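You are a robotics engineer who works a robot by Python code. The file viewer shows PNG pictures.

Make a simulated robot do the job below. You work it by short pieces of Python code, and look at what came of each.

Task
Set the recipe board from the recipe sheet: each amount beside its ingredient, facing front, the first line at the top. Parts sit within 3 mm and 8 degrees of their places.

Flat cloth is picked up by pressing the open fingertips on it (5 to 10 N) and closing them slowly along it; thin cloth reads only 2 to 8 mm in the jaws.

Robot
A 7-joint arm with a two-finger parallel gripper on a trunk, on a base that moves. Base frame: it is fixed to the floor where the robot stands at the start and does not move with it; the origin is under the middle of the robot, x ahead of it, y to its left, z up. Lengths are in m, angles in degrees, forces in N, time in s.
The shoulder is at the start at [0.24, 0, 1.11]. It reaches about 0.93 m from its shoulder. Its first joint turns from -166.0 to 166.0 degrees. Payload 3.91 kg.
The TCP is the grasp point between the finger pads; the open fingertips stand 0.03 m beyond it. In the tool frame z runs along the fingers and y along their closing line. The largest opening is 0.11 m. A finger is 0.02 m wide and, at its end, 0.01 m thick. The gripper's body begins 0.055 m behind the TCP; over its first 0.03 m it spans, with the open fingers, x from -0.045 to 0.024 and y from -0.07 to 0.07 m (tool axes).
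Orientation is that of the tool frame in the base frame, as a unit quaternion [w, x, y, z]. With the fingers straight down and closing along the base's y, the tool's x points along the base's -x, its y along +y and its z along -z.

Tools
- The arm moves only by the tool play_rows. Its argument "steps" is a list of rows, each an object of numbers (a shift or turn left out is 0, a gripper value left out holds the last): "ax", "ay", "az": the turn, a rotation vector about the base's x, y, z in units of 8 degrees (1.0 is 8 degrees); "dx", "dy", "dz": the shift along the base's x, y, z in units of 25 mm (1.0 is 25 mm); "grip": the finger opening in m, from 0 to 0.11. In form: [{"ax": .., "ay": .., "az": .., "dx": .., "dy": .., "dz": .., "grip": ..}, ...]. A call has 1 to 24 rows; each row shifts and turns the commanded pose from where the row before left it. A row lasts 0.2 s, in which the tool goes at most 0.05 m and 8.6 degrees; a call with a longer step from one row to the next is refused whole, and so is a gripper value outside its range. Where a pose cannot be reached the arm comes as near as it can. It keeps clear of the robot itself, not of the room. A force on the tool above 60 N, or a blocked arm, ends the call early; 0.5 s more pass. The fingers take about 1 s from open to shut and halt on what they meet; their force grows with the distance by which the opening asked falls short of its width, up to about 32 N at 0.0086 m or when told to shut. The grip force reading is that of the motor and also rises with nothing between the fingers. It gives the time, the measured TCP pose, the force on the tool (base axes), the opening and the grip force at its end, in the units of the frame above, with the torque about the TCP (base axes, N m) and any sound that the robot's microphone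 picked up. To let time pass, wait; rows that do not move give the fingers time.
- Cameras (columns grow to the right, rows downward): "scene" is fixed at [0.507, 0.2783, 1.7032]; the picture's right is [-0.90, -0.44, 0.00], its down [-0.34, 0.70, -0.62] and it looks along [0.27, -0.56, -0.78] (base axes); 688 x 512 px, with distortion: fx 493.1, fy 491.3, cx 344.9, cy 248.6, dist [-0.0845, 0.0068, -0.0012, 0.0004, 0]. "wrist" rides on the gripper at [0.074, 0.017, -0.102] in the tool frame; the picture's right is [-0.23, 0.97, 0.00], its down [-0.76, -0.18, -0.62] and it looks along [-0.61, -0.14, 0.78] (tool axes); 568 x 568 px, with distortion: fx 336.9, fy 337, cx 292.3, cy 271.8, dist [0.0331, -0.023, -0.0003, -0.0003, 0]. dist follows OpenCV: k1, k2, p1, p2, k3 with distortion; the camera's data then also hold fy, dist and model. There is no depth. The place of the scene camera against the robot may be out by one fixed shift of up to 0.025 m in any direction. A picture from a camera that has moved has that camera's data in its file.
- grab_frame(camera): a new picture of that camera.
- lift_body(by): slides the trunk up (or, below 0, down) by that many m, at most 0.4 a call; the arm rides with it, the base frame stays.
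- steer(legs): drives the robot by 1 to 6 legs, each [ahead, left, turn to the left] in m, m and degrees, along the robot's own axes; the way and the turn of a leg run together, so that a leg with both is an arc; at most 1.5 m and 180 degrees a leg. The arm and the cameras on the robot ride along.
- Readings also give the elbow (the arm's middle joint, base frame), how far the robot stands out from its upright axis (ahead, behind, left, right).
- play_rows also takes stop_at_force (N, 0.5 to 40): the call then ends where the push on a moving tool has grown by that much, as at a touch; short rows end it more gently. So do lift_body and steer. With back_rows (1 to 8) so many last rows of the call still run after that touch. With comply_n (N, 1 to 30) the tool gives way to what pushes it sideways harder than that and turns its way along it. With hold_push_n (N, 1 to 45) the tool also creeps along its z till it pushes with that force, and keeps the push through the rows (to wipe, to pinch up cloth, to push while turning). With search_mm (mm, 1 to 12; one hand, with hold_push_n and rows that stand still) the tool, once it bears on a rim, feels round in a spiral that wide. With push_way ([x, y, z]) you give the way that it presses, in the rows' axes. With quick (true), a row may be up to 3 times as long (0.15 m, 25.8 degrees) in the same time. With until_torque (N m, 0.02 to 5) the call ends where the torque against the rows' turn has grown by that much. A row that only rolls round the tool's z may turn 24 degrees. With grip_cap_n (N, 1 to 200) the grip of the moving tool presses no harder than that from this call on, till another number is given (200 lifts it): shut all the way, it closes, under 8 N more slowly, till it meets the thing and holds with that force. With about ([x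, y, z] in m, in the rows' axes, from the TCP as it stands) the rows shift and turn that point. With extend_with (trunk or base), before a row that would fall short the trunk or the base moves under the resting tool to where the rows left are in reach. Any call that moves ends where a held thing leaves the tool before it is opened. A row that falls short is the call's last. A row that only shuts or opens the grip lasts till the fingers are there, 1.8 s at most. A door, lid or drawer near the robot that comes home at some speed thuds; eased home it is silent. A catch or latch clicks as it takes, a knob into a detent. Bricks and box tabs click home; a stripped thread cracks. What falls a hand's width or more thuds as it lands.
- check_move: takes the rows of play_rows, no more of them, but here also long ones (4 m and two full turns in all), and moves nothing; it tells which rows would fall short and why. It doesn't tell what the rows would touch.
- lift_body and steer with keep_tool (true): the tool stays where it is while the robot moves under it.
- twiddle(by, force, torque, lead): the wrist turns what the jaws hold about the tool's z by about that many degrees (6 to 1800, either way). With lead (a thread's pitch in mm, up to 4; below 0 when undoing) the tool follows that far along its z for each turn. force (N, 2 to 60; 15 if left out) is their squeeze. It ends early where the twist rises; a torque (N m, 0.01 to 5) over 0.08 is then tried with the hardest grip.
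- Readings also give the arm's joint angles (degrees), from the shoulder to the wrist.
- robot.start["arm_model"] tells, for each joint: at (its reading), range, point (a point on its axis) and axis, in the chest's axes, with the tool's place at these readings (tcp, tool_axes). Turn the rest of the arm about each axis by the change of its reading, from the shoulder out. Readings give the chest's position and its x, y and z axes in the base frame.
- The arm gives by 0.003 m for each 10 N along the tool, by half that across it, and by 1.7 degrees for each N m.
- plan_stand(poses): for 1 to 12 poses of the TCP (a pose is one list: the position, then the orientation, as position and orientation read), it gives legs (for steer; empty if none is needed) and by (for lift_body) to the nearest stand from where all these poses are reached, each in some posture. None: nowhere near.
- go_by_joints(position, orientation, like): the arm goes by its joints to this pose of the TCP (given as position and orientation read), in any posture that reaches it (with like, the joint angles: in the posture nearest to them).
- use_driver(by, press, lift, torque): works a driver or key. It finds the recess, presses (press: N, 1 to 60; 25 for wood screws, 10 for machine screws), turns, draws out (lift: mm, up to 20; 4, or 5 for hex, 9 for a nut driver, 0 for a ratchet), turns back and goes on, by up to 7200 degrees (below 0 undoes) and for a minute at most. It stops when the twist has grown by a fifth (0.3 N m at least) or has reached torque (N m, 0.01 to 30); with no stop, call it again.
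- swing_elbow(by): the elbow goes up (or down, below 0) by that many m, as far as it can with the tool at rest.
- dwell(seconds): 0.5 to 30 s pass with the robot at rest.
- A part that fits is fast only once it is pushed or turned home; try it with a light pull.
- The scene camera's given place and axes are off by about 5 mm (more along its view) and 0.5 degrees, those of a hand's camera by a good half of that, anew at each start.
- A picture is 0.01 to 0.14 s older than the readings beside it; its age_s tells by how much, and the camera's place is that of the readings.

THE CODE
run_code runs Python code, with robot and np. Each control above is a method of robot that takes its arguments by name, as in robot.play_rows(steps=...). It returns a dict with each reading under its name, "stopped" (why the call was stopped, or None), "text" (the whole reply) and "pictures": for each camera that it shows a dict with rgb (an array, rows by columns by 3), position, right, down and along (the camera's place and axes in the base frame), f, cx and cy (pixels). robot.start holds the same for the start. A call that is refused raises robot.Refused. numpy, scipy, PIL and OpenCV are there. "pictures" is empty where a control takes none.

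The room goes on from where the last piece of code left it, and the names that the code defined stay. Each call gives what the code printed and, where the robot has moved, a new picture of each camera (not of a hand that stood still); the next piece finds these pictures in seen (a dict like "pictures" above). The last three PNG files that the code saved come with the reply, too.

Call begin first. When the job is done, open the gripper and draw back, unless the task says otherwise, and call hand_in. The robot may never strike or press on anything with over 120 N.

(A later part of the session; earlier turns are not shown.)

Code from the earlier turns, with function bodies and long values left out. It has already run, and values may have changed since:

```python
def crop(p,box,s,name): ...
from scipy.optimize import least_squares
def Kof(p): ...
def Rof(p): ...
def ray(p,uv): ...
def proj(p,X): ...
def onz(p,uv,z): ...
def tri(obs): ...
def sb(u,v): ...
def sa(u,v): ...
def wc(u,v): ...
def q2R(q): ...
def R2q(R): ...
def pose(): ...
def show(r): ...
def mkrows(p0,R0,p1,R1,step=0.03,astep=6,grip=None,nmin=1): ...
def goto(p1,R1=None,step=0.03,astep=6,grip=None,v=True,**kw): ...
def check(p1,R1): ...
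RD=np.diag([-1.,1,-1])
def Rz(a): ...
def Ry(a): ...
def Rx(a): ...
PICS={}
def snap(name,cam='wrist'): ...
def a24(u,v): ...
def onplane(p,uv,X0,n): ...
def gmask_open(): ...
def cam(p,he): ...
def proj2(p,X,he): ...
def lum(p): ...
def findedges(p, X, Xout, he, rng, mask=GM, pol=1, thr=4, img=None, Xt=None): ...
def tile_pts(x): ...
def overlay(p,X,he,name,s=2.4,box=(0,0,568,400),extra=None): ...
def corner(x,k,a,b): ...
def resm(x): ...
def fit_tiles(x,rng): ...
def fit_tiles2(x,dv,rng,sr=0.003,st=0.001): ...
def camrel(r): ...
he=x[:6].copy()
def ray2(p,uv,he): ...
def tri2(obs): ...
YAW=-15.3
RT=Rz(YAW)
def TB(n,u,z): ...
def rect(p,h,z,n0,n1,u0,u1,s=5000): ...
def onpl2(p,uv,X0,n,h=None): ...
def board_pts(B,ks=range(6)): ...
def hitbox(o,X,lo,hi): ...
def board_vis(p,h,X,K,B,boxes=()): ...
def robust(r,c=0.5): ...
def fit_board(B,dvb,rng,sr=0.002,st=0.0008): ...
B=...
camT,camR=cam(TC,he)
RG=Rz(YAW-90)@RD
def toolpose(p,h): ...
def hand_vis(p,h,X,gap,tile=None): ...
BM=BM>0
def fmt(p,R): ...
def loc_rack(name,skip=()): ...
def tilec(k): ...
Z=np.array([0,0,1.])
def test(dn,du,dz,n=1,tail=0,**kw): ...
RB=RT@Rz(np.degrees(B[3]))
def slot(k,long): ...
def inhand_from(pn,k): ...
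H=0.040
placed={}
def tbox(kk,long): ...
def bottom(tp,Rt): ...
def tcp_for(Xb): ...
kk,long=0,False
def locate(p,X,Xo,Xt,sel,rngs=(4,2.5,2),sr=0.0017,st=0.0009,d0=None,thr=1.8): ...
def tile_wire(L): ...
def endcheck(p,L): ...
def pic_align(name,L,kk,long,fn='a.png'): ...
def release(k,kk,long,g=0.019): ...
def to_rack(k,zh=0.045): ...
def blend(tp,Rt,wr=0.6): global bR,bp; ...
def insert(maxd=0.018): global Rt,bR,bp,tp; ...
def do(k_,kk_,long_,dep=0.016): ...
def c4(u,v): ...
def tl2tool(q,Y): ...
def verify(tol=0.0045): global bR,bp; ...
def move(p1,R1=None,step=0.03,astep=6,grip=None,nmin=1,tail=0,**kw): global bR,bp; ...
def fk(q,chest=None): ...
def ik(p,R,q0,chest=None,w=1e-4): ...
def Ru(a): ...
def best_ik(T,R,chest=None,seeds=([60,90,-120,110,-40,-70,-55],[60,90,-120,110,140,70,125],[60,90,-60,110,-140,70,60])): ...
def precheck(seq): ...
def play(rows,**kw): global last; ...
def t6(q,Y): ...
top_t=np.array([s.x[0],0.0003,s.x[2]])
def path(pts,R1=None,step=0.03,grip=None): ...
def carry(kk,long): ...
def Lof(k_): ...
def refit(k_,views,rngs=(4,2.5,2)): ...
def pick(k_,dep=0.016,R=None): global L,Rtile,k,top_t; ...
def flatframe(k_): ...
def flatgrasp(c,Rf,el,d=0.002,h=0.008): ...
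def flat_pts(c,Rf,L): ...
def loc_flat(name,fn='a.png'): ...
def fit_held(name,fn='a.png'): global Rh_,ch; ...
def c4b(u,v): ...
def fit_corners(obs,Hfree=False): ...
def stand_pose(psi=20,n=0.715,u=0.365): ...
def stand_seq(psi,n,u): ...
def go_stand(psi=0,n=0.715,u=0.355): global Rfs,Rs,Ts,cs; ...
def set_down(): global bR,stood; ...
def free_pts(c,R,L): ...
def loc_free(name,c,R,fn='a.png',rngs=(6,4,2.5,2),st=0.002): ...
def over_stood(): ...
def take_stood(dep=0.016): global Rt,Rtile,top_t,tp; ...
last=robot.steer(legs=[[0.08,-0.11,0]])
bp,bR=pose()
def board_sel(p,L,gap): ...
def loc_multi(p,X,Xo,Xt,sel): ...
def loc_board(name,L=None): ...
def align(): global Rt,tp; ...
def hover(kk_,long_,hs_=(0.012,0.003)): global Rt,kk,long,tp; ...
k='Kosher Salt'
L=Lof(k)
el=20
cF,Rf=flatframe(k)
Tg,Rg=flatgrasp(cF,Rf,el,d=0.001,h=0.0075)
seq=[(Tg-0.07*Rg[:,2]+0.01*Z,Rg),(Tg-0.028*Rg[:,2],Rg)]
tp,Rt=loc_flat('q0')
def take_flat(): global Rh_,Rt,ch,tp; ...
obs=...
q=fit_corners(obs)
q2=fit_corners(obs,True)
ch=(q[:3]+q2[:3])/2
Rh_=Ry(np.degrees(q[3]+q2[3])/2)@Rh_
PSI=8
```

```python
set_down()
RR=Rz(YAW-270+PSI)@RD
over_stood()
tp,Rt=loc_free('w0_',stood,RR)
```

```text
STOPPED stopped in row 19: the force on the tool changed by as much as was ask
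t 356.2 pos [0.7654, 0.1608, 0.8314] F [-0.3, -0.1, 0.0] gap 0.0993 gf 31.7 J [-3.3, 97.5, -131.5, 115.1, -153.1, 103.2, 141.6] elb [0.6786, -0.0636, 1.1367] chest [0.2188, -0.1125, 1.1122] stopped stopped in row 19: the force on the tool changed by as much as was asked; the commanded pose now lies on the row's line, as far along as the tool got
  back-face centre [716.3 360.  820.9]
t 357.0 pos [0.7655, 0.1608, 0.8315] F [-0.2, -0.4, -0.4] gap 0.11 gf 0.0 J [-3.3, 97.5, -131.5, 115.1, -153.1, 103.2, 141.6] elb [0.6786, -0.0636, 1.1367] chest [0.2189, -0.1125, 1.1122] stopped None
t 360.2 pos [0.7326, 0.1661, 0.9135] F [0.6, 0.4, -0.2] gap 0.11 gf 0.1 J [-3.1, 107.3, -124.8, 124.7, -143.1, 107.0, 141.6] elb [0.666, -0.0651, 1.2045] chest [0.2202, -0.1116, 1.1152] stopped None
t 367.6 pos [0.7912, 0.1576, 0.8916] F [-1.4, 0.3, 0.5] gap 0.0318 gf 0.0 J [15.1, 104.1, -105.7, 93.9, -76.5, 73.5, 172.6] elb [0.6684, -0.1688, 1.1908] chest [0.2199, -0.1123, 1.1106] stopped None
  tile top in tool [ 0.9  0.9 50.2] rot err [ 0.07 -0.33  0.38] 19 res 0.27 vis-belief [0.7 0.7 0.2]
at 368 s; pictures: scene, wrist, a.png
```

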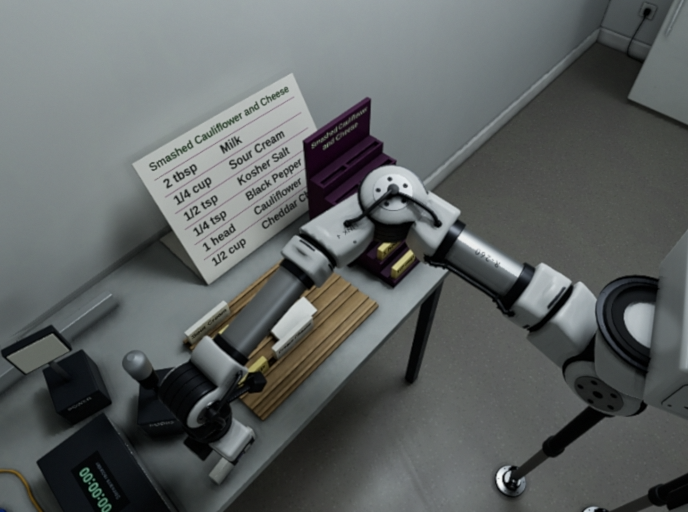

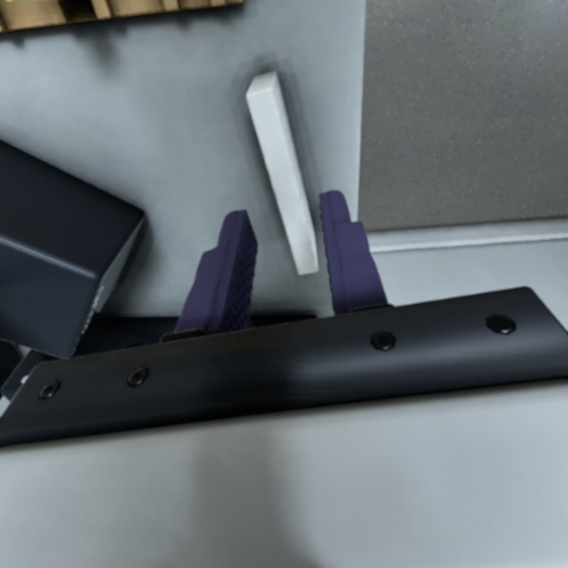

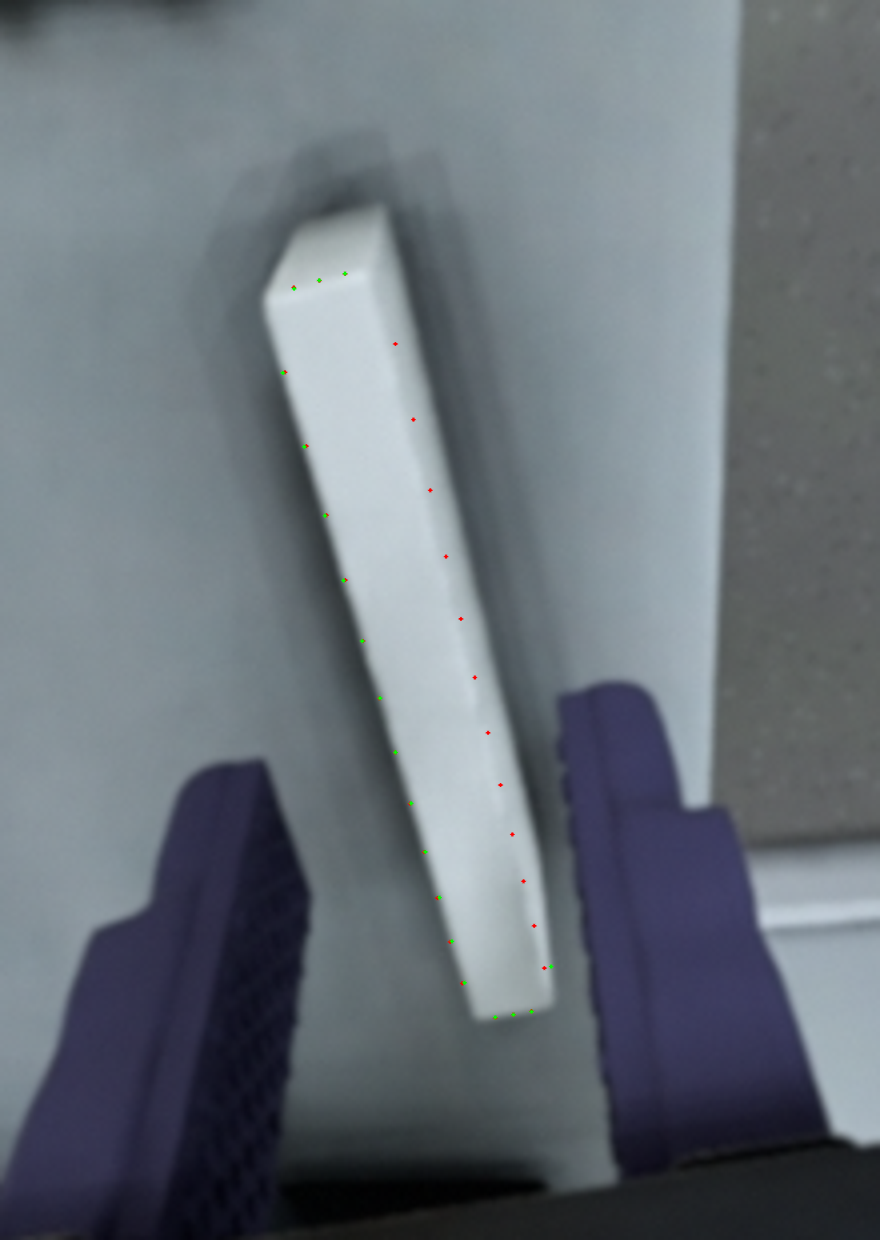

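```python
take_stood(); carry(3,True); hover(3,True)
ok=insert(); print('SEATED',ok)
if ok: release(k,kk,long)
else: pic_align('p2',L,kk,long,'b.png')
```

```text
tile top in tool [-0.   0.7 13.7] rot err [ 0.12 -0.3   0.27] 19 res 0.47 vis-belief [ 0.6 -0.  -0.3]
t 371.2 pos [0.7927, 0.1571, 0.8548] F [1.5, 0.3, -0.3] gap 0.0112 gf 31.6 J [13.4, 103.1, -111.0, 93.4, -77.3, 68.5, 172.7] elb [0.6723, -0.1602, 1.1829] chest [0.2196, -0.1125, 1.1131] stopped None
t 381.0 pos [0.7586, -0.1026, 0.9697] F [1.1, 0.5, -0.6] gap 0.0112 gf 32.5 J [57.6, 99.7, -86.6, 115.5, -79.7, 88.7, -16.6] elb [0.5415, -0.3945, 1.1751] chest [0.22, -0.1118, 1.1131] stopped None
t 385.4 pos [0.775, -0.4593, 1.0119] F [0.7, -0.9, -1.4] gap 0.0112 gf 31.8 J [79.8, 99.0, -84.5, 83.7, -82.0, 96.7, -69.8] elb [0.4179, -0.4565, 1.1717] chest [0.2196, -0.1127, 1.112] stopped None
  vis nuz [ 869.3 -239.1  978.1] rot [-0.54  0.07 -0.11] n 59 [ 8 11 15  0 10 10  5  0] res 0.32 | read nuz [ 869.5 -239.2  977.5] rot [-0.43  0.19 -0.07]
  bottom - slot [ 0.18  0.85 12.12] end 0.039651017662196975
  vis nuz [ 868.7 -240.   968.7] rot [-0.19 -0.26 -0.04] n 57 [ 7 10 16  0  9 10  5  0] res 0.36 | read nuz [ 869.3 -240.7  968. ] rot [-0.12 -0.34  0.03]
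  bottom - slot [-0.13 -0.04  2.68] end 0.14866861004300264
STOPPED stopped in row 17: the force on the tool changed by as much as was ask
  F [-0.3, -0.1, -0.1] [-0.01, 0.02, -0.02]
  vis nuz [ 869.  -240.1  956.3] rot [-0.16 -0.16 -0.03] n 41 [ 6 10 14  0  5  6  0  0] res 0.20 | read nuz [ 868.8 -239.9  956.5] rot [-0.21 -0.27  0.03]
  seated? bottom - slot [ 0.0248 -0.0688 -9.7035]
SEATED True
t 392.9 pos [0.7747, -0.4607, 0.9565] F [0.3, 0.5, -0.2] gap 0.0193 gf 0.0 J [80.6, 95.0, -88.0, 85.9, -85.4, 92.2, -69.2] elb [0.413, -0.4598, 1.1417] chest [0.2197, -0.1127, 1.112] stopped None
at 395 s; pictures: scene, wrist, b.png, a.png
```

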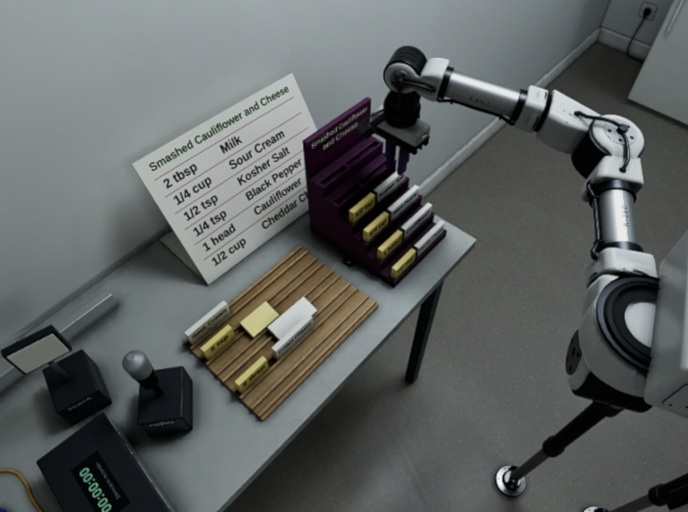

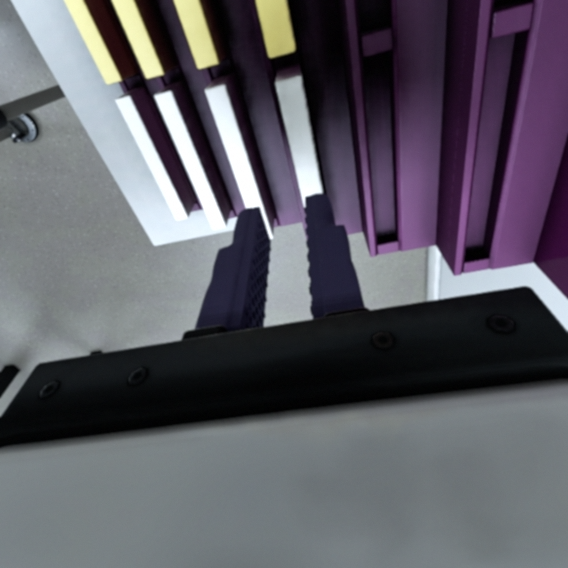

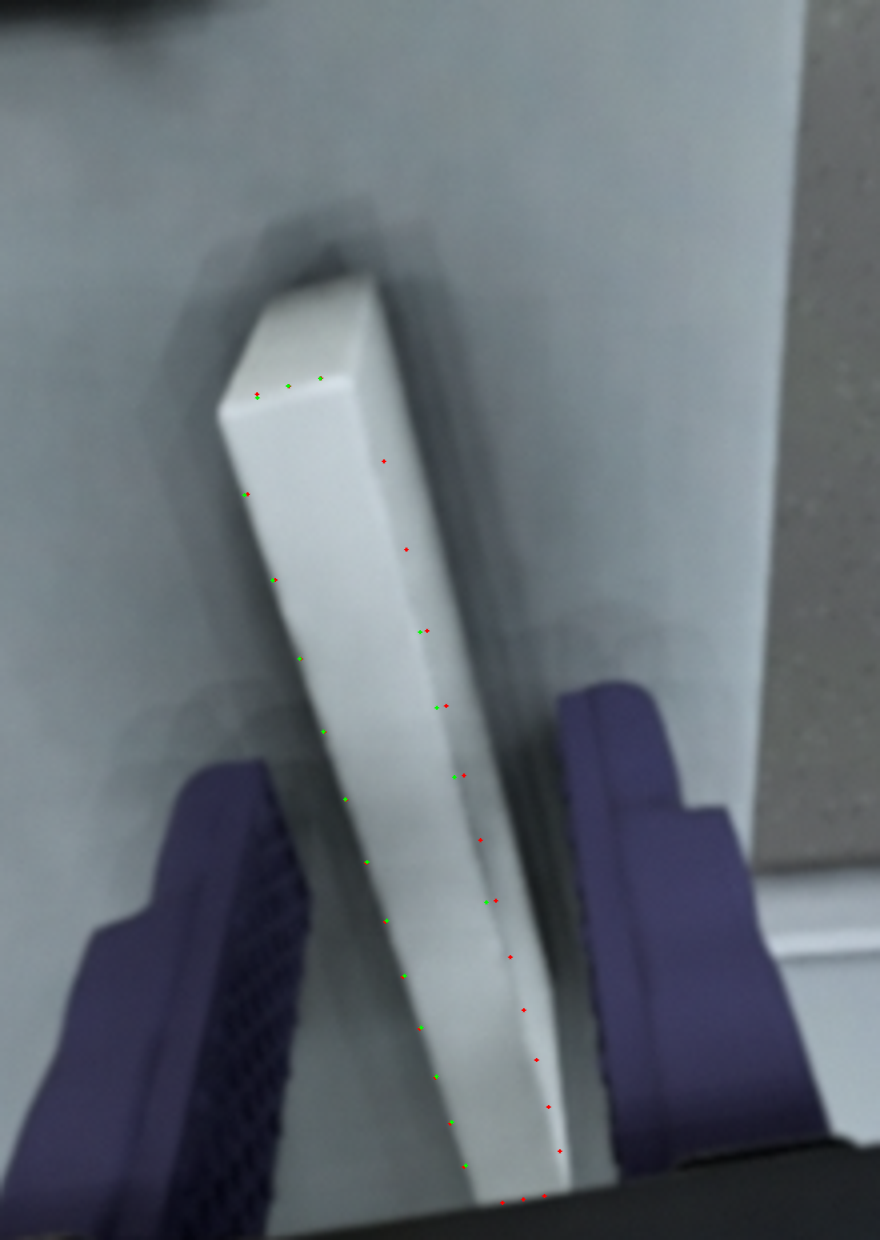

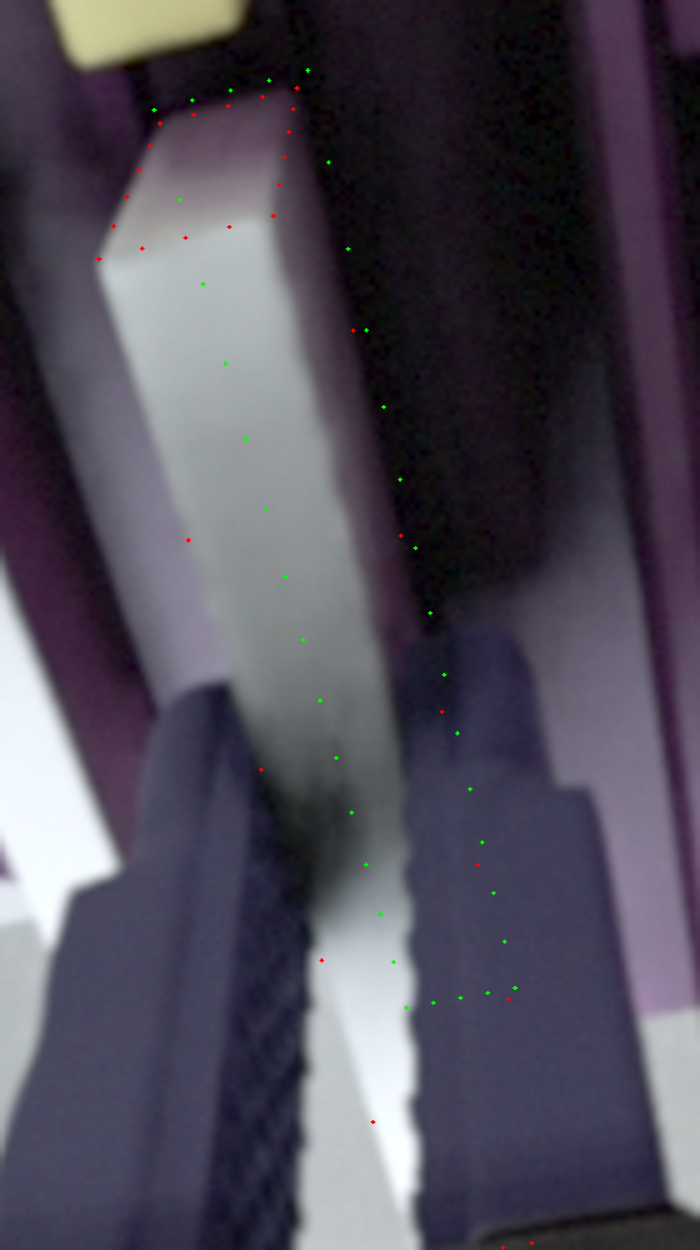

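```python
PT={}
def placed_pts(k_,q=None):
    kk_,lg=placed[k_]; q=PT.get(k_,np.zeros(4)) if q is None else q
    c=slot(kk_,lg)+RB@[q[0],q[1],0.030+q[2]]
    return free_pts(c,RB@Rz(np.degrees(q[3]))@RT.T@RG,Lof(k_))
def placed_sel(p,h,k_,X,gap,tile=None):
    sel=hand_vis(p,h,X,gap,tile); o=cam(p,h)[0]@RT; Y=X@RT
    for k2,s_ in placed.items():
        if k2!=k_ and s_[0]>placed[k_][0]: sel&=~hitbox(o,Y,*tbox(*s_))
    for j in range(placed[k_][0]+2,6): sel&=~hitbox(o,Y,[B[0]+.04*j-.003,-0.302,.8],[.99,-0.101,B[2]+.03*j+.002])
    return sel
def map_placed(views,keys=None):
    for k_ in (keys or placed):
        q=PT.get(k_,np.zeros(4))
        for rng in(3,2):
            X,Xo,Xt=placed_pts(k_,q);D=[]
            for v in views:
                p=PICS[v];h=he+p['d']; ok,e,n,b=findedges(p,X,Xo,h,rng,mask=BM,Xt=Xt,thr=6); ok&=placed_sel(p,h,k_,X,p['gap']); D.append((p,h,ok,e,n))
            f=lambda q:np.concatenate([robust(((proj2(p,placed_pts(k_,q)[0][ok],h)-e[ok])*n[ok]).sum(1)) for p,h,ok,e,n in D]+[q/[.002,.002,.003,.01]])
            s=least_squares(f,q,x_scale=1e-3); q=s.x
        PT[k_]=q; print('%-15s dn,du,dz mm'%k_,(q[:3]*1000).round(2),'yaw %.2f'%np.degrees(q[3]),len(s.fun)-4,np.median(abs(s.fun)).round(2))
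views=[]
for i,T in enumerate([TB(0.857,-0.235,1.03),TB(0.83,-0.19,1.03),TB(0.857,-0.14,1.03),TB(0.84,-0.10,1.04)]):
    path([T],RG,grip=0.06 if i else None); loc_board('map%d'%i); views.append('map%d'%i)
map_placed(views)
p=PICS['map2']; overlay(p,np.vstack([placed_pts(k_)[0] for k_ in placed]),he+p['d'],'a.png',s=2.4)
```

```text
vis nuz [ 857.6 -234.4 1030.6] rot [ 0.24  0.03 -0.05] n 103 [21 21 31  0 10 10 10  0] res 0.19 | read nuz [ 856.7 -234.8 1031.1] rot [ 0.23  0.11 -0.07]
  vis nuz [ 830.7 -190.5 1029.6] rot [ 0.   -0.1  -0.06] n 121 [24 27 50  0 10 10  0  0] res 0.14 | read nuz [ 831.3 -189.9 1030.8] rot [ 0.09 -0.07 -0.14]
  vis nuz [ 857.9 -140.2 1029.4] rot [-0.01 -0.04 -0.11] n 137 [16 17 58 10  5  5  0 26] res 0.10 | read nuz [ 857.6 -139.9 1030.1] rot [-0.02  0.16 -0.23]
  vis nuz [ 840.1 -100.7 1040.2] rot [-0.08 -0.14 -0.13] n 139 [11 19 54 10  5  5  0 35] res 0.15 | read nuz [ 839.8  -99.1 1040.1] rot [-0.07 -0.09  0.03]
1/2 cup         dn,du,dz mm [-0.3  -0.09  0.22] yaw 0.17 101 0.51
Cheddar Cheese  dn,du,dz mm [0.66 0.21 2.33] yaw -0.27 70 0.36
Cauliflower     dn,du,dz mm [0.13 0.24 1.26] yaw -0.11 105 0.33
1 head          dn,du,dz mm [ 0.21 -0.32  1.59] yaw 0.09 105 0.38
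1/4 tsp         dn,du,dz mm [0.07 0.32 1.35] yaw 0.17 101 0.45
Black Pepper    dn,du,dz mm [-0.21  0.22  1.26] yaw 0.07 100 0.25
1/2 tsp         dn,du,dz mm [-0.52  0.13  1.37] yaw 0.02 83 0.26
Kosher Salt     dn,du,dz mm [-0.03  0.09  1.12] yaw 0.08 58 0.29
at 398 s; pictures: scene, wrist, a.png
```

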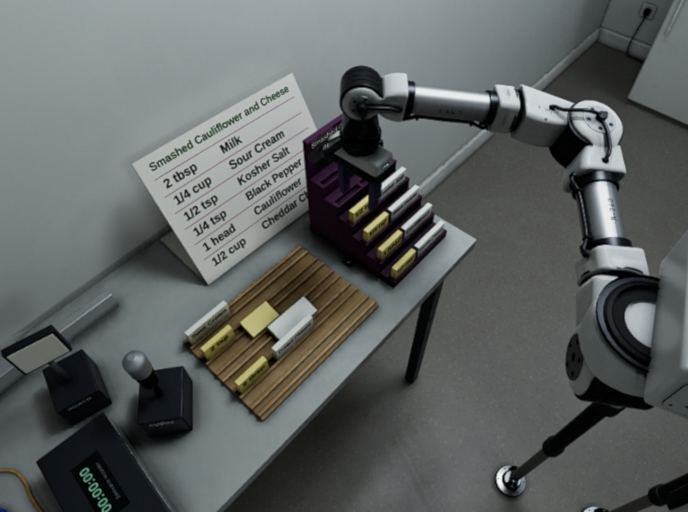

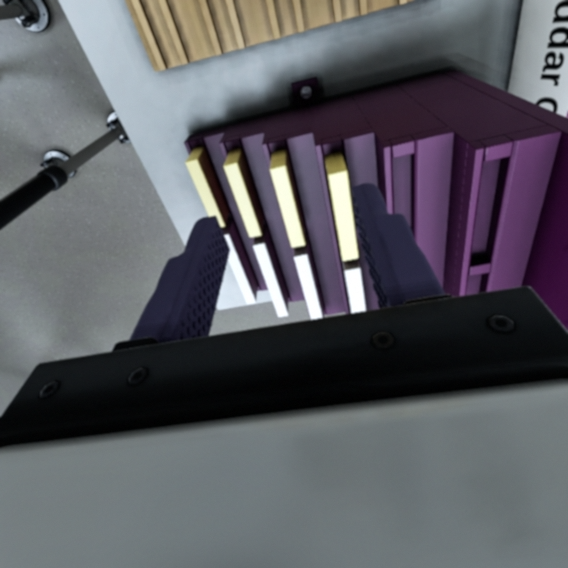

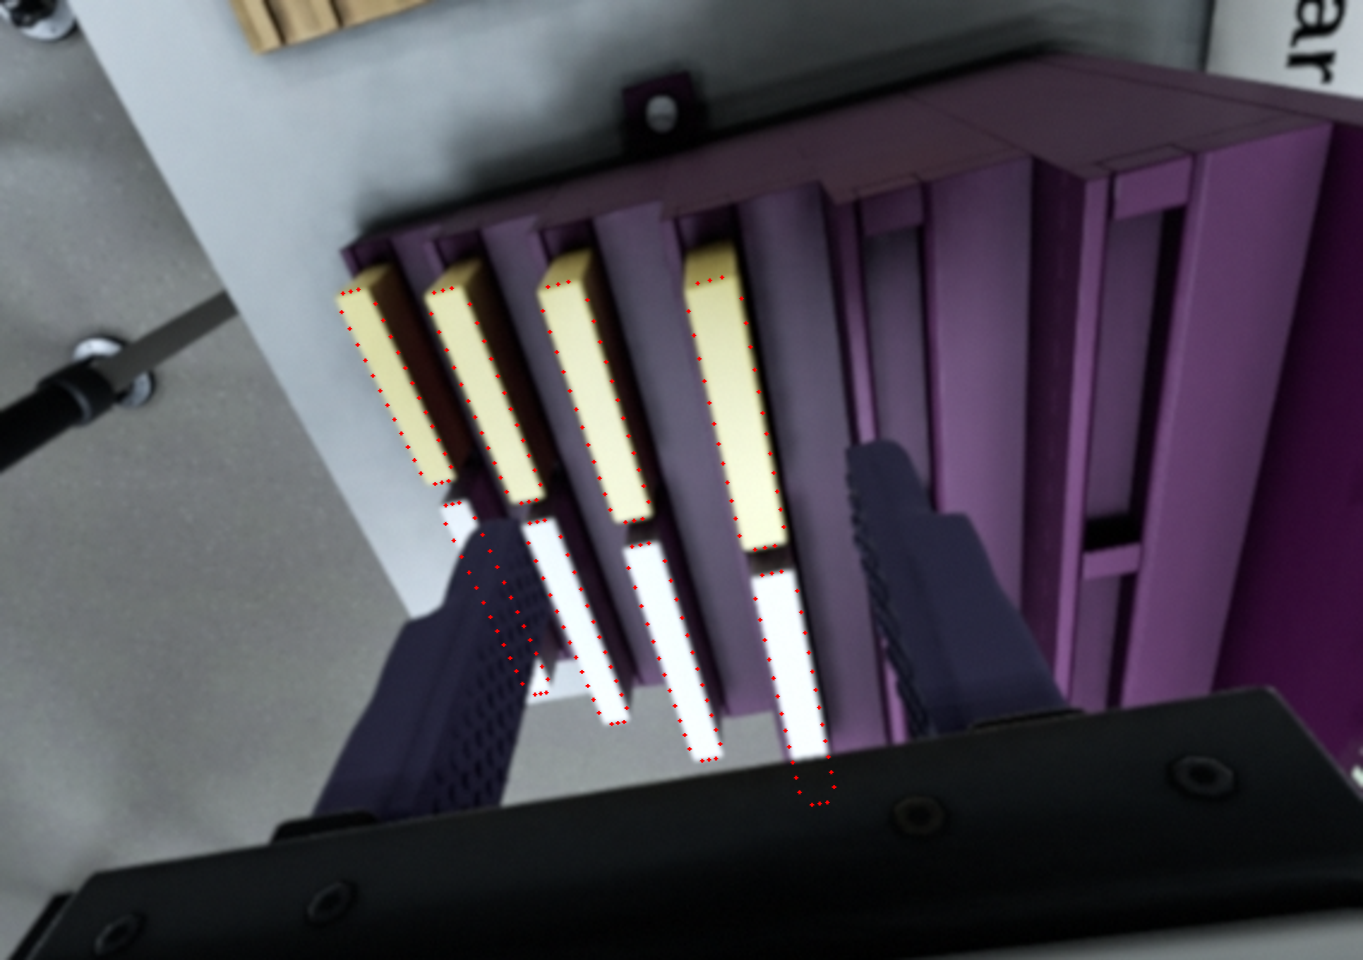

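```python
path([TB(0.86,-0.06,1.13),TB(0.93,-0.07,1.15)],RG,grip=0.11); loc_board('hd0'); crop(PICS['hd0'],(250,0,568,330),3.5,'a.png')
path([TB(0.96,-0.13,1.15)],RG); loc_board('hd1'); crop(PICS['hd1'],(250,0,568,330),3.5,'b.png'); show(last)
for v in('hd0','hd1'):
    p=PICS[v]; print((proj2(p,np.array([TB(.9778,-.1037,1.067),TB(.9878,-.1037,1.067),TB(.9778,-.298,1.067)]),he+p['d'])+.5-[250,0])*3.5)
```

```text
vis nuz [ 930.2  -71.2 1150. ] rot [ 0.01 -0.01 -0.1 ] n 196 [ 0 35 91 10 10 10  5 35] res 0.16 | read nuz [ 930.6  -70.8 1150.6] rot [0.07 0.09 0.03]
  vis nuz [ 960.2 -131.3 1151.1] rot [ 0.11 -0.03 -0.12] n 175 [ 0 36 72 10 10 10 10 27] res 0.18 | read nuz [ 960.6 -130.9 1150.6] rot [ 0.09 -0.07  0.03]
t 401.7 pos [0.892, -0.3797, 1.1506] F [-0.1, 0.2, 0.4] gap 0.1099 gf 0.1 J [53.1, 110.3, -83.3, 52.3, -77.3, 107.4, -72.4] elb [0.5469, -0.3608, 1.2423] chest [0.2197, -0.1126, 1.112] stopped None
[[ 436.1789  725.9976]
 [ 493.6525  714.326 ]
 [ 489.9109 1341.3437]]
[[ 204.202   411.8751]
 [ 270.0547  395.5832]
 [ 355.6955 1219.0729]]
at 402 s; pictures: scene, wrist, a.png, b.png
```

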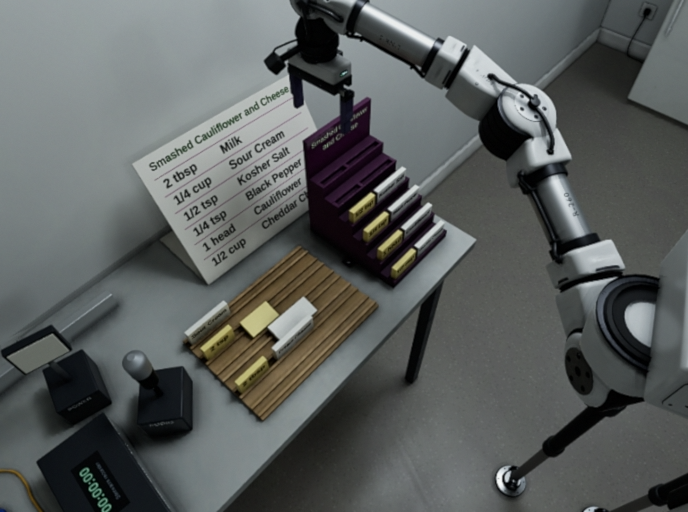

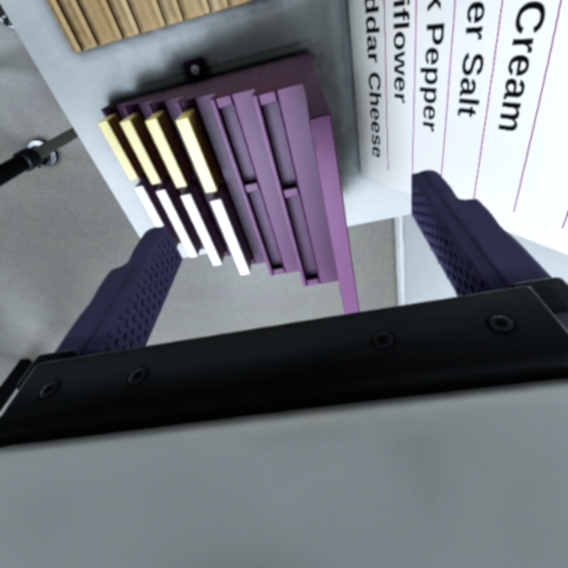

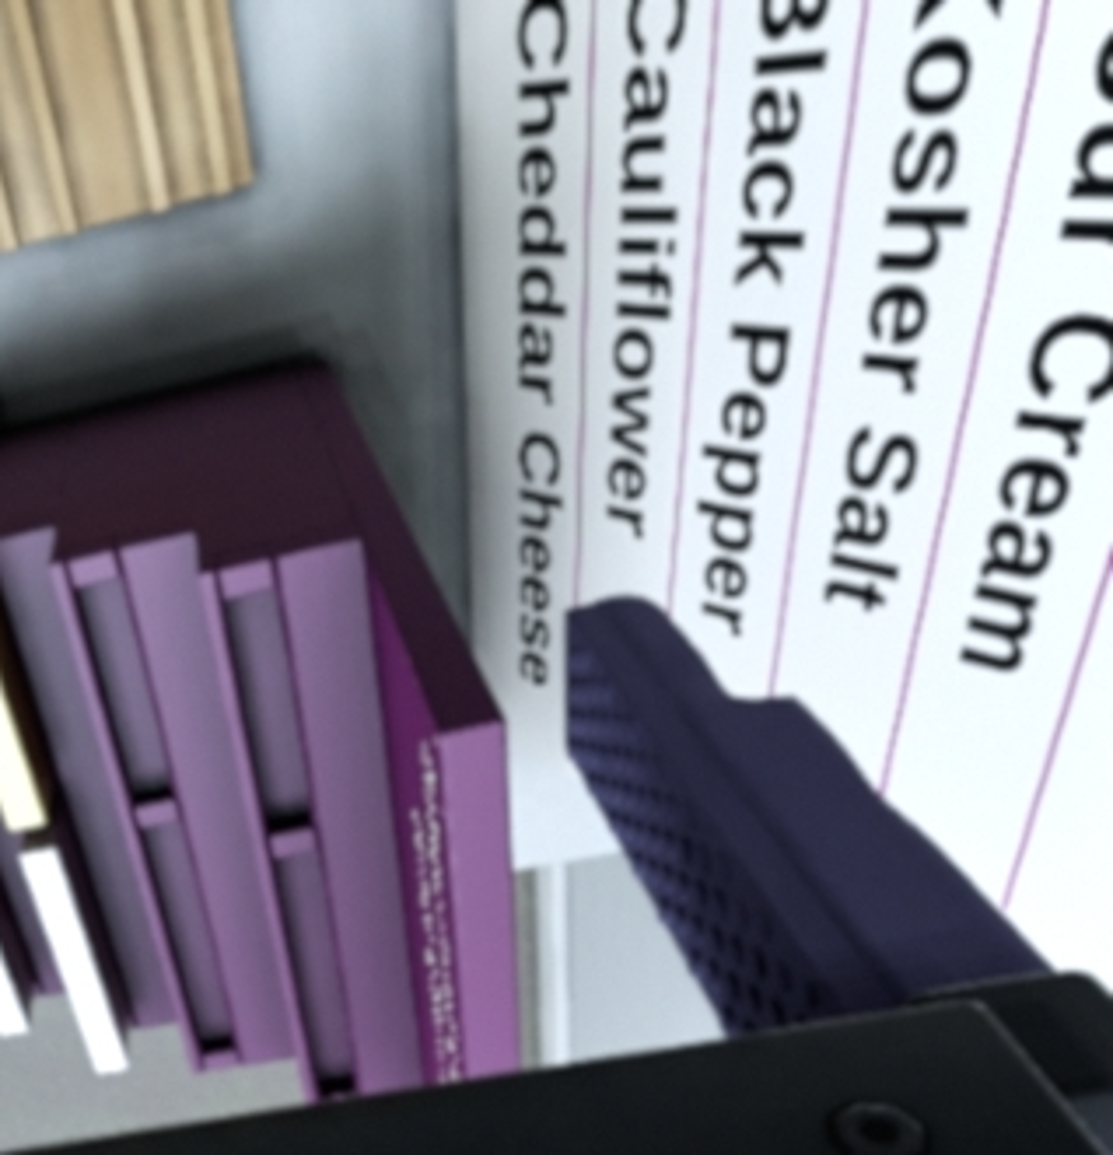

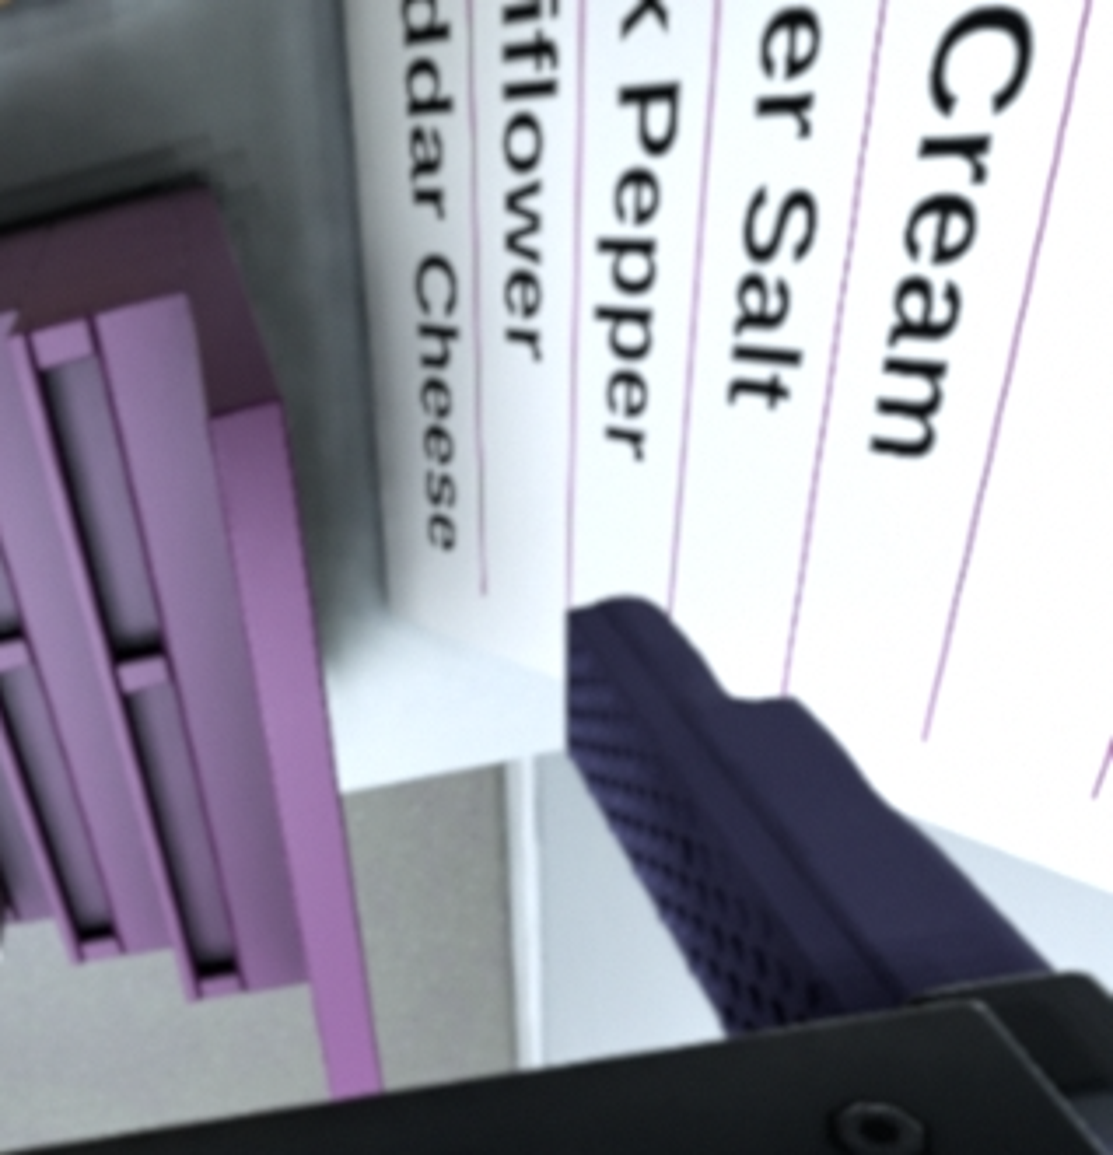

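```python
def tri3(obs):
    A=np.zeros((3,3));b=np.zeros(3)
    for v,(u_,v_) in obs:
        p=PICS[v];o,d=ray2(p,(250+u_/3.5-.5,v_/3.5-.5),he+p['d']);M=np.eye(3)-np.outer(d,d);A+=M;b+=M@o
    return np.linalg.solve(A,b)@RT
print(tri3([('hd0',(440,734)),('hd1',(212,420))]),tri3([('hd0',(501,720)),('hd1',(279,402))]),tri3([('hd0',(361,539)),('hd1',(186,294))]),slot(5,0)@RT)
def loc_board(name,L=None):
    p=snap(name); X,Xo,Xt,sel,ty,K=board_sel(p,L,last['finger_gap'])
    tile=None if L is None else (top_t-[L/2+.002,.0085,.002],top_t+[L/2+.002,.0085,H+.001])
    for k_ in PT:
        a,b,c=placed_pts(k_); s_=placed_sel(p,he,k_,a,last['finger_gap'],tile)
        s_&=(np.arange(len(a))%4<2)|(np.arange(len(a))>=24)
        X,Xo,Xt,sel,ty=np.r_[X,a],np.r_[Xo,b],np.r_[Xt,c],np.r_[sel,s_],np.r_[ty,np.where(np.arange(len(a))<24,8,9)]
    d,n,m=loc_multi(p,X,Xo,Xt,sel); tp,Rt=toolpose(p,he+d); p['X']=X
    print('  vis',fmt(tp,Rt),'n',n,np.bincount(ty[p['ok']],minlength=10),'res %.2f'%m,'| read',fmt(*pose()))
    return tp,Rt
def carry(kk,long):
    s=slot(kk,long); zb=max(0.885,s[2]+0.045); c=bp@RT
    assert pose()[0][2]>0.925,'not lifted'
    T,R=tcp_for(np.r_[s[:2],zb]); zt=T[2]; Tn=T@RT
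    pts=[TB(Tn[0]-0.02,min(c[1],0.02),zt),TB(Tn[0]-0.02,Tn[1],zt)]
    precheck([(q,R) for q in pts+[T,T-0.058*Z]])
    path(pts,R); move(T,R,step=0.006); show(last)
path([TB(0.90,0.03,1.13),TB(0.93,0.20,0.97)],RG,grip=0.028)
path([tilec('Sour Cream')+0.042*Z],RG); show(last)
pick('Sour Cream',0.014); carry(4,True); hover(4,True)
```

```text
[ 0.9785 -0.1051  1.0674] [ 0.9889 -0.1047  1.0677] [ 0.9776 -0.104   0.9726] [ 0.9494 -0.1467  0.9725]
t 406.6 pos [0.98, -0.0354, 0.8909] F [-0.3, 0.1, 0.3] gap 0.0283 gf 0.1 J [22.0, 92.1, -96.6, 57.5, -84.7, 85.7, -39.3] elb [0.6692, -0.2169, 1.1195] chest [0.2196, -0.1127, 1.112] stopped None
  vis nuz [955.2 224.5 891.3] rot [-0.17 -0.07 -0.2 ] n 73 res 0.52 | read nuz [954.6 224.5 890.9] rot [-0.02  0.16 -0.14] | belief nuz [954.4 225.2 890.6] rot [ 0.  0. -0.]
  vis nuz [954.2 226.  864.7] rot [-0.01 -0.08  0.25] n 52 res 0.61 | read nuz [953.  225.5 863.2] rot [-0.16 -0.02  0.19] | belief nuz [954.4 225.2 864.6] rot [ 0.  0. -0.]
  in hand [-0.8042  0.1744 16.0967]
t 408.9 pos [0.9788, -0.0341, 0.8633] F [-0.4, -0.5, 1.0] gap 0.0111 gf 32.2 J [21.8, 89.9, -97.5, 57.2, -85.6, 83.6, -40.0] elb [0.6671, -0.2135, 1.1064] chest [0.2197, -0.1126, 1.112] stopped None
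t 411.3 pos [0.9791, -0.0344, 0.9504] F [0.0, -0.5, -0.4] gap 0.0111 gf 32.0 J [22.0, 96.4, -94.1, 57.1, -82.0, 90.0, -40.2] elb [0.6659, -0.2118, 1.1502] chest [0.2196, -0.1126, 1.112] stopped None
t 416.5 pos [0.8134, -0.4702, 1.0424] F [0.2, -0.4, -1.2] gap 0.0111 gf 32.0 J [72.8, 102.3, -85.5, 71.7, -79.3, 98.0, -74.9] elb [0.4569, -0.4355, 1.1907] chest [0.2199, -0.1127, 1.1119] stopped None
  vis nuz [ 907.4 -238.9 1009.1] rot [ 0.15 -0.07  0.3 ] n 149 [ 0 14 11  0  9  5  5  0 75 30] res 0.23 | read nuz [ 907.8 -239.7 1009.7] rot [ 0.25 -0.05  0.35]
  bottom - slot [-1.46  0.84 10.6 ] end 0.7926714623692488
  vis nuz [ 908.8 -239.7 1001.8] rot [ 0.23 -0.05 -0.19] n 148 [ 0 14 12  0  9  5  5  0 73 30] res 0.25 | read nuz [ 909.  -239.8 1002.3] rot [ 0.41 -0.03 -0.23]
  bottom - slot [-0.17  0.48  3.31] end 0.29488242121405717
  vis nuz [ 909.4 -240.4 1002.7] rot [ 0.21 -0.06 -0.16] n 148 [ 0 13 10  0 10  7  5  0 73 30] res 0.22 | read nuz [ 907.9 -239.2 1003.4] rot [ 0.41 -0.03 -0.23]
  bottom - slot [ 0.52 -0.21  4.18] end 0.31849566041375343
  vis nuz [ 909.5 -240.3 1002.8] rot [ 0.17 -0.07 -0.17] n 147 [ 0 13 10  0  9  7  5  0 73 30] res 0.22 | read nuz [ 907.9 -239.2 1003.5] rot [ 0.41 -0.03 -0.23]
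  bottom - slot [ 0.56 -0.19  4.29] end 0.31683217758625704
  vis nuz [ 908.7 -239.6 1002.7] rot [ 0.14 -0.09 -0.25] n 145 [ 0 14 10  0  8  5  5  0 73 30] res 0.26 | read nuz [ 908.  -239.9 1002.7] rot [ 0.41 -0.03 -0.23]
  bottom - slot [-0.14  0.47  4.18] end 0.3152011392137749
  vis nuz [ 908.8 -239.6 1002.6] rot [ 0.15 -0.09 -0.23] n 147 [ 0 14 11  0  9  5  5  0 73 30] res 0.25 | read nuz [ 908.  -239.9 1002.6] rot [ 0.41 -0.03 -0.23]
  bottom - slot [-0.12  0.53  4.13] end 0.3134245243830422
  vis nuz [ 908.1 -240.4 1002.4] rot [ 0.18 -0.06 -0.24] n 145 [ 0 13  9  0 10  5  5  0 73 30] res 0.23 | read nuz [ 908.8 -241.6 1001.8] rot [ 0.41 -0.03 -0.23]
  bottom - slot [-0.82 -0.31  3.88] end 0.31903261767793484
  vis nuz [ 909.  -240.4 1002. ] rot [ 0.16 -0.04 -0.22] n 144 [ 0 13  9  0  9  5  5  0 73 30] res 0.24 | read nuz [ 908.3 -241.6 1002.6] rot [ 0.41 -0.03 -0.23]
  bottom - slot [ 0.04 -0.24  3.47] end 0.31292519266496593
at 423 s; pictures: scene, wrist, a.png
```

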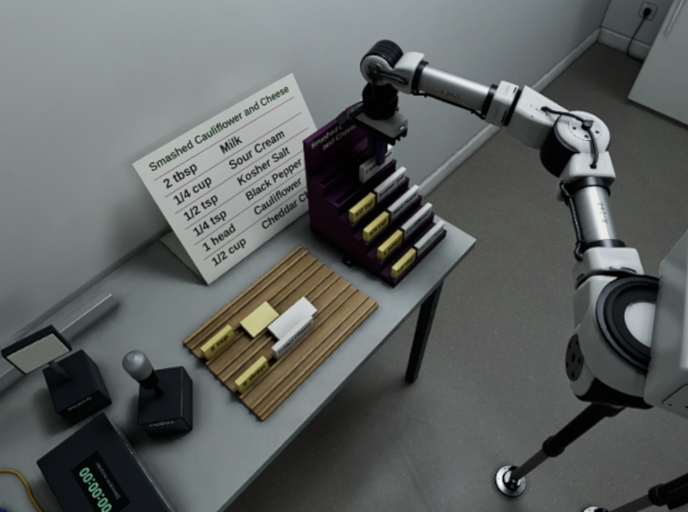

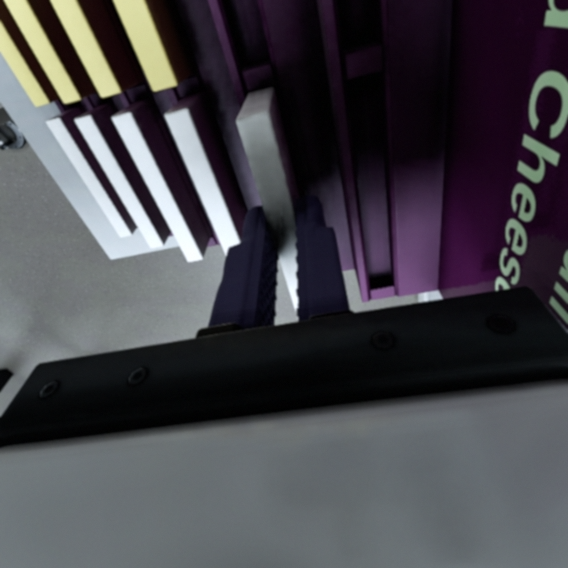

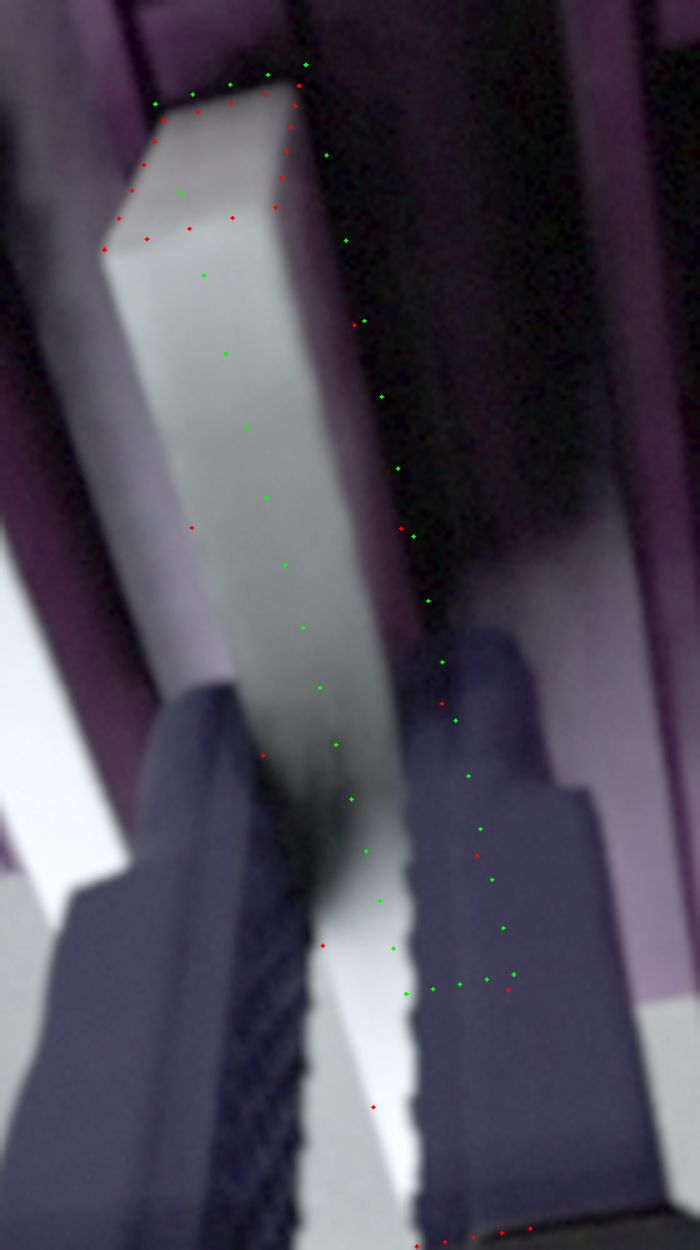

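```python
ok=insert(); print('SEATED',ok)
assert ok
release(k,kk,long)
path([TB(0.89,0.03,1.06)],RG)
k='1/4 cup'; L=Lof(k); el=13
path([TB(0.84,0.13,0.99)],Rz(YAW)@RD,grip=0.082)
cF,Rf=flatframe(k); Tg,Rg=flatgrasp(cF,Rf,el,d=0.001,h=0.008); print(Tg@RT,Rg[:,2]@RT,'lens',(Tg+Rg@camT)@RT,'body corner',(Tg+Rg@[.024,0,-.055])@RT)
seq=[(Tg-0.07*Rg[:,2]+0.01*Z,Rg),(Tg-0.028*Rg[:,2],Rg)]
precheck(seq+[(Tg,Rg),(Tg+0.11*Z,Rg)])
for q,R in seq: move(q,R,step=0.015,astep=5); show(last)
tp,Rt=loc_flat('q0')
```

```text
STOPPED stopped in row 19: the force on the tool changed by as much as was ask
  F [0.1, -0.3, 0.4] [0.01, 0.03, 0.0]
  vis nuz [ 909.3 -240.5  987.9] rot [ 0.25  0.01 -0.19] n 139 [ 0 13 10  0 10  5  0  0 68 33] res 0.29 | read nuz [ 909.7 -241.   988.4] rot [ 0.41 -0.03 -0.23]
  seated? bottom - slot [  0.3457  -0.3288 -10.5446]
SEATED True
t 427.8 pos [0.8139, -0.4725, 0.9883] F [0.2, -0.8, 0.1] gap 0.019 gf 0.2 J [73.6, 98.3, -88.4, 74.0, -82.2, 93.7, -73.7] elb [0.4541, -0.4417, 1.1647] chest [0.2197, -0.1127, 1.112] stopped None
[0.8762 0.1479 0.8421] [ 0.4437 -0.0039 -0.8962] lens [0.7614 0.1695 0.9032] body corner [0.8303 0.1486 0.8807]
t 437.4 pos [0.8526, -0.0784, 0.9153] F [-0.4, 0.0, 0.4] gap 0.0819 gf 0.0 J [49.3, 95.8, -95.7, 114.2, -113.3, 79.1, -94.8] elb [0.5808, -0.3622, 1.1444] chest [0.2197, -0.1127, 1.112] stopped None
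t 438.7 pos [0.8704, -0.0835, 0.8675] F [-0.8, -0.3, 0.9] gap 0.0819 gf 0.1 J [47.8, 93.1, -99.9, 110.1, -116.8, 75.6, -95.8] elb [0.5892, -0.3558, 1.1159] chest [0.2199, -0.1112, 1.1031] stopped None
  tile centre in tool [-1.7 -0.6 49.2] rot err [0.21 0.25 0.1 ] 22 res 0.27 vis-belief [-0.3  0.8 -0.9]
at 439 s; pictures: scene, wrist, a.png
```

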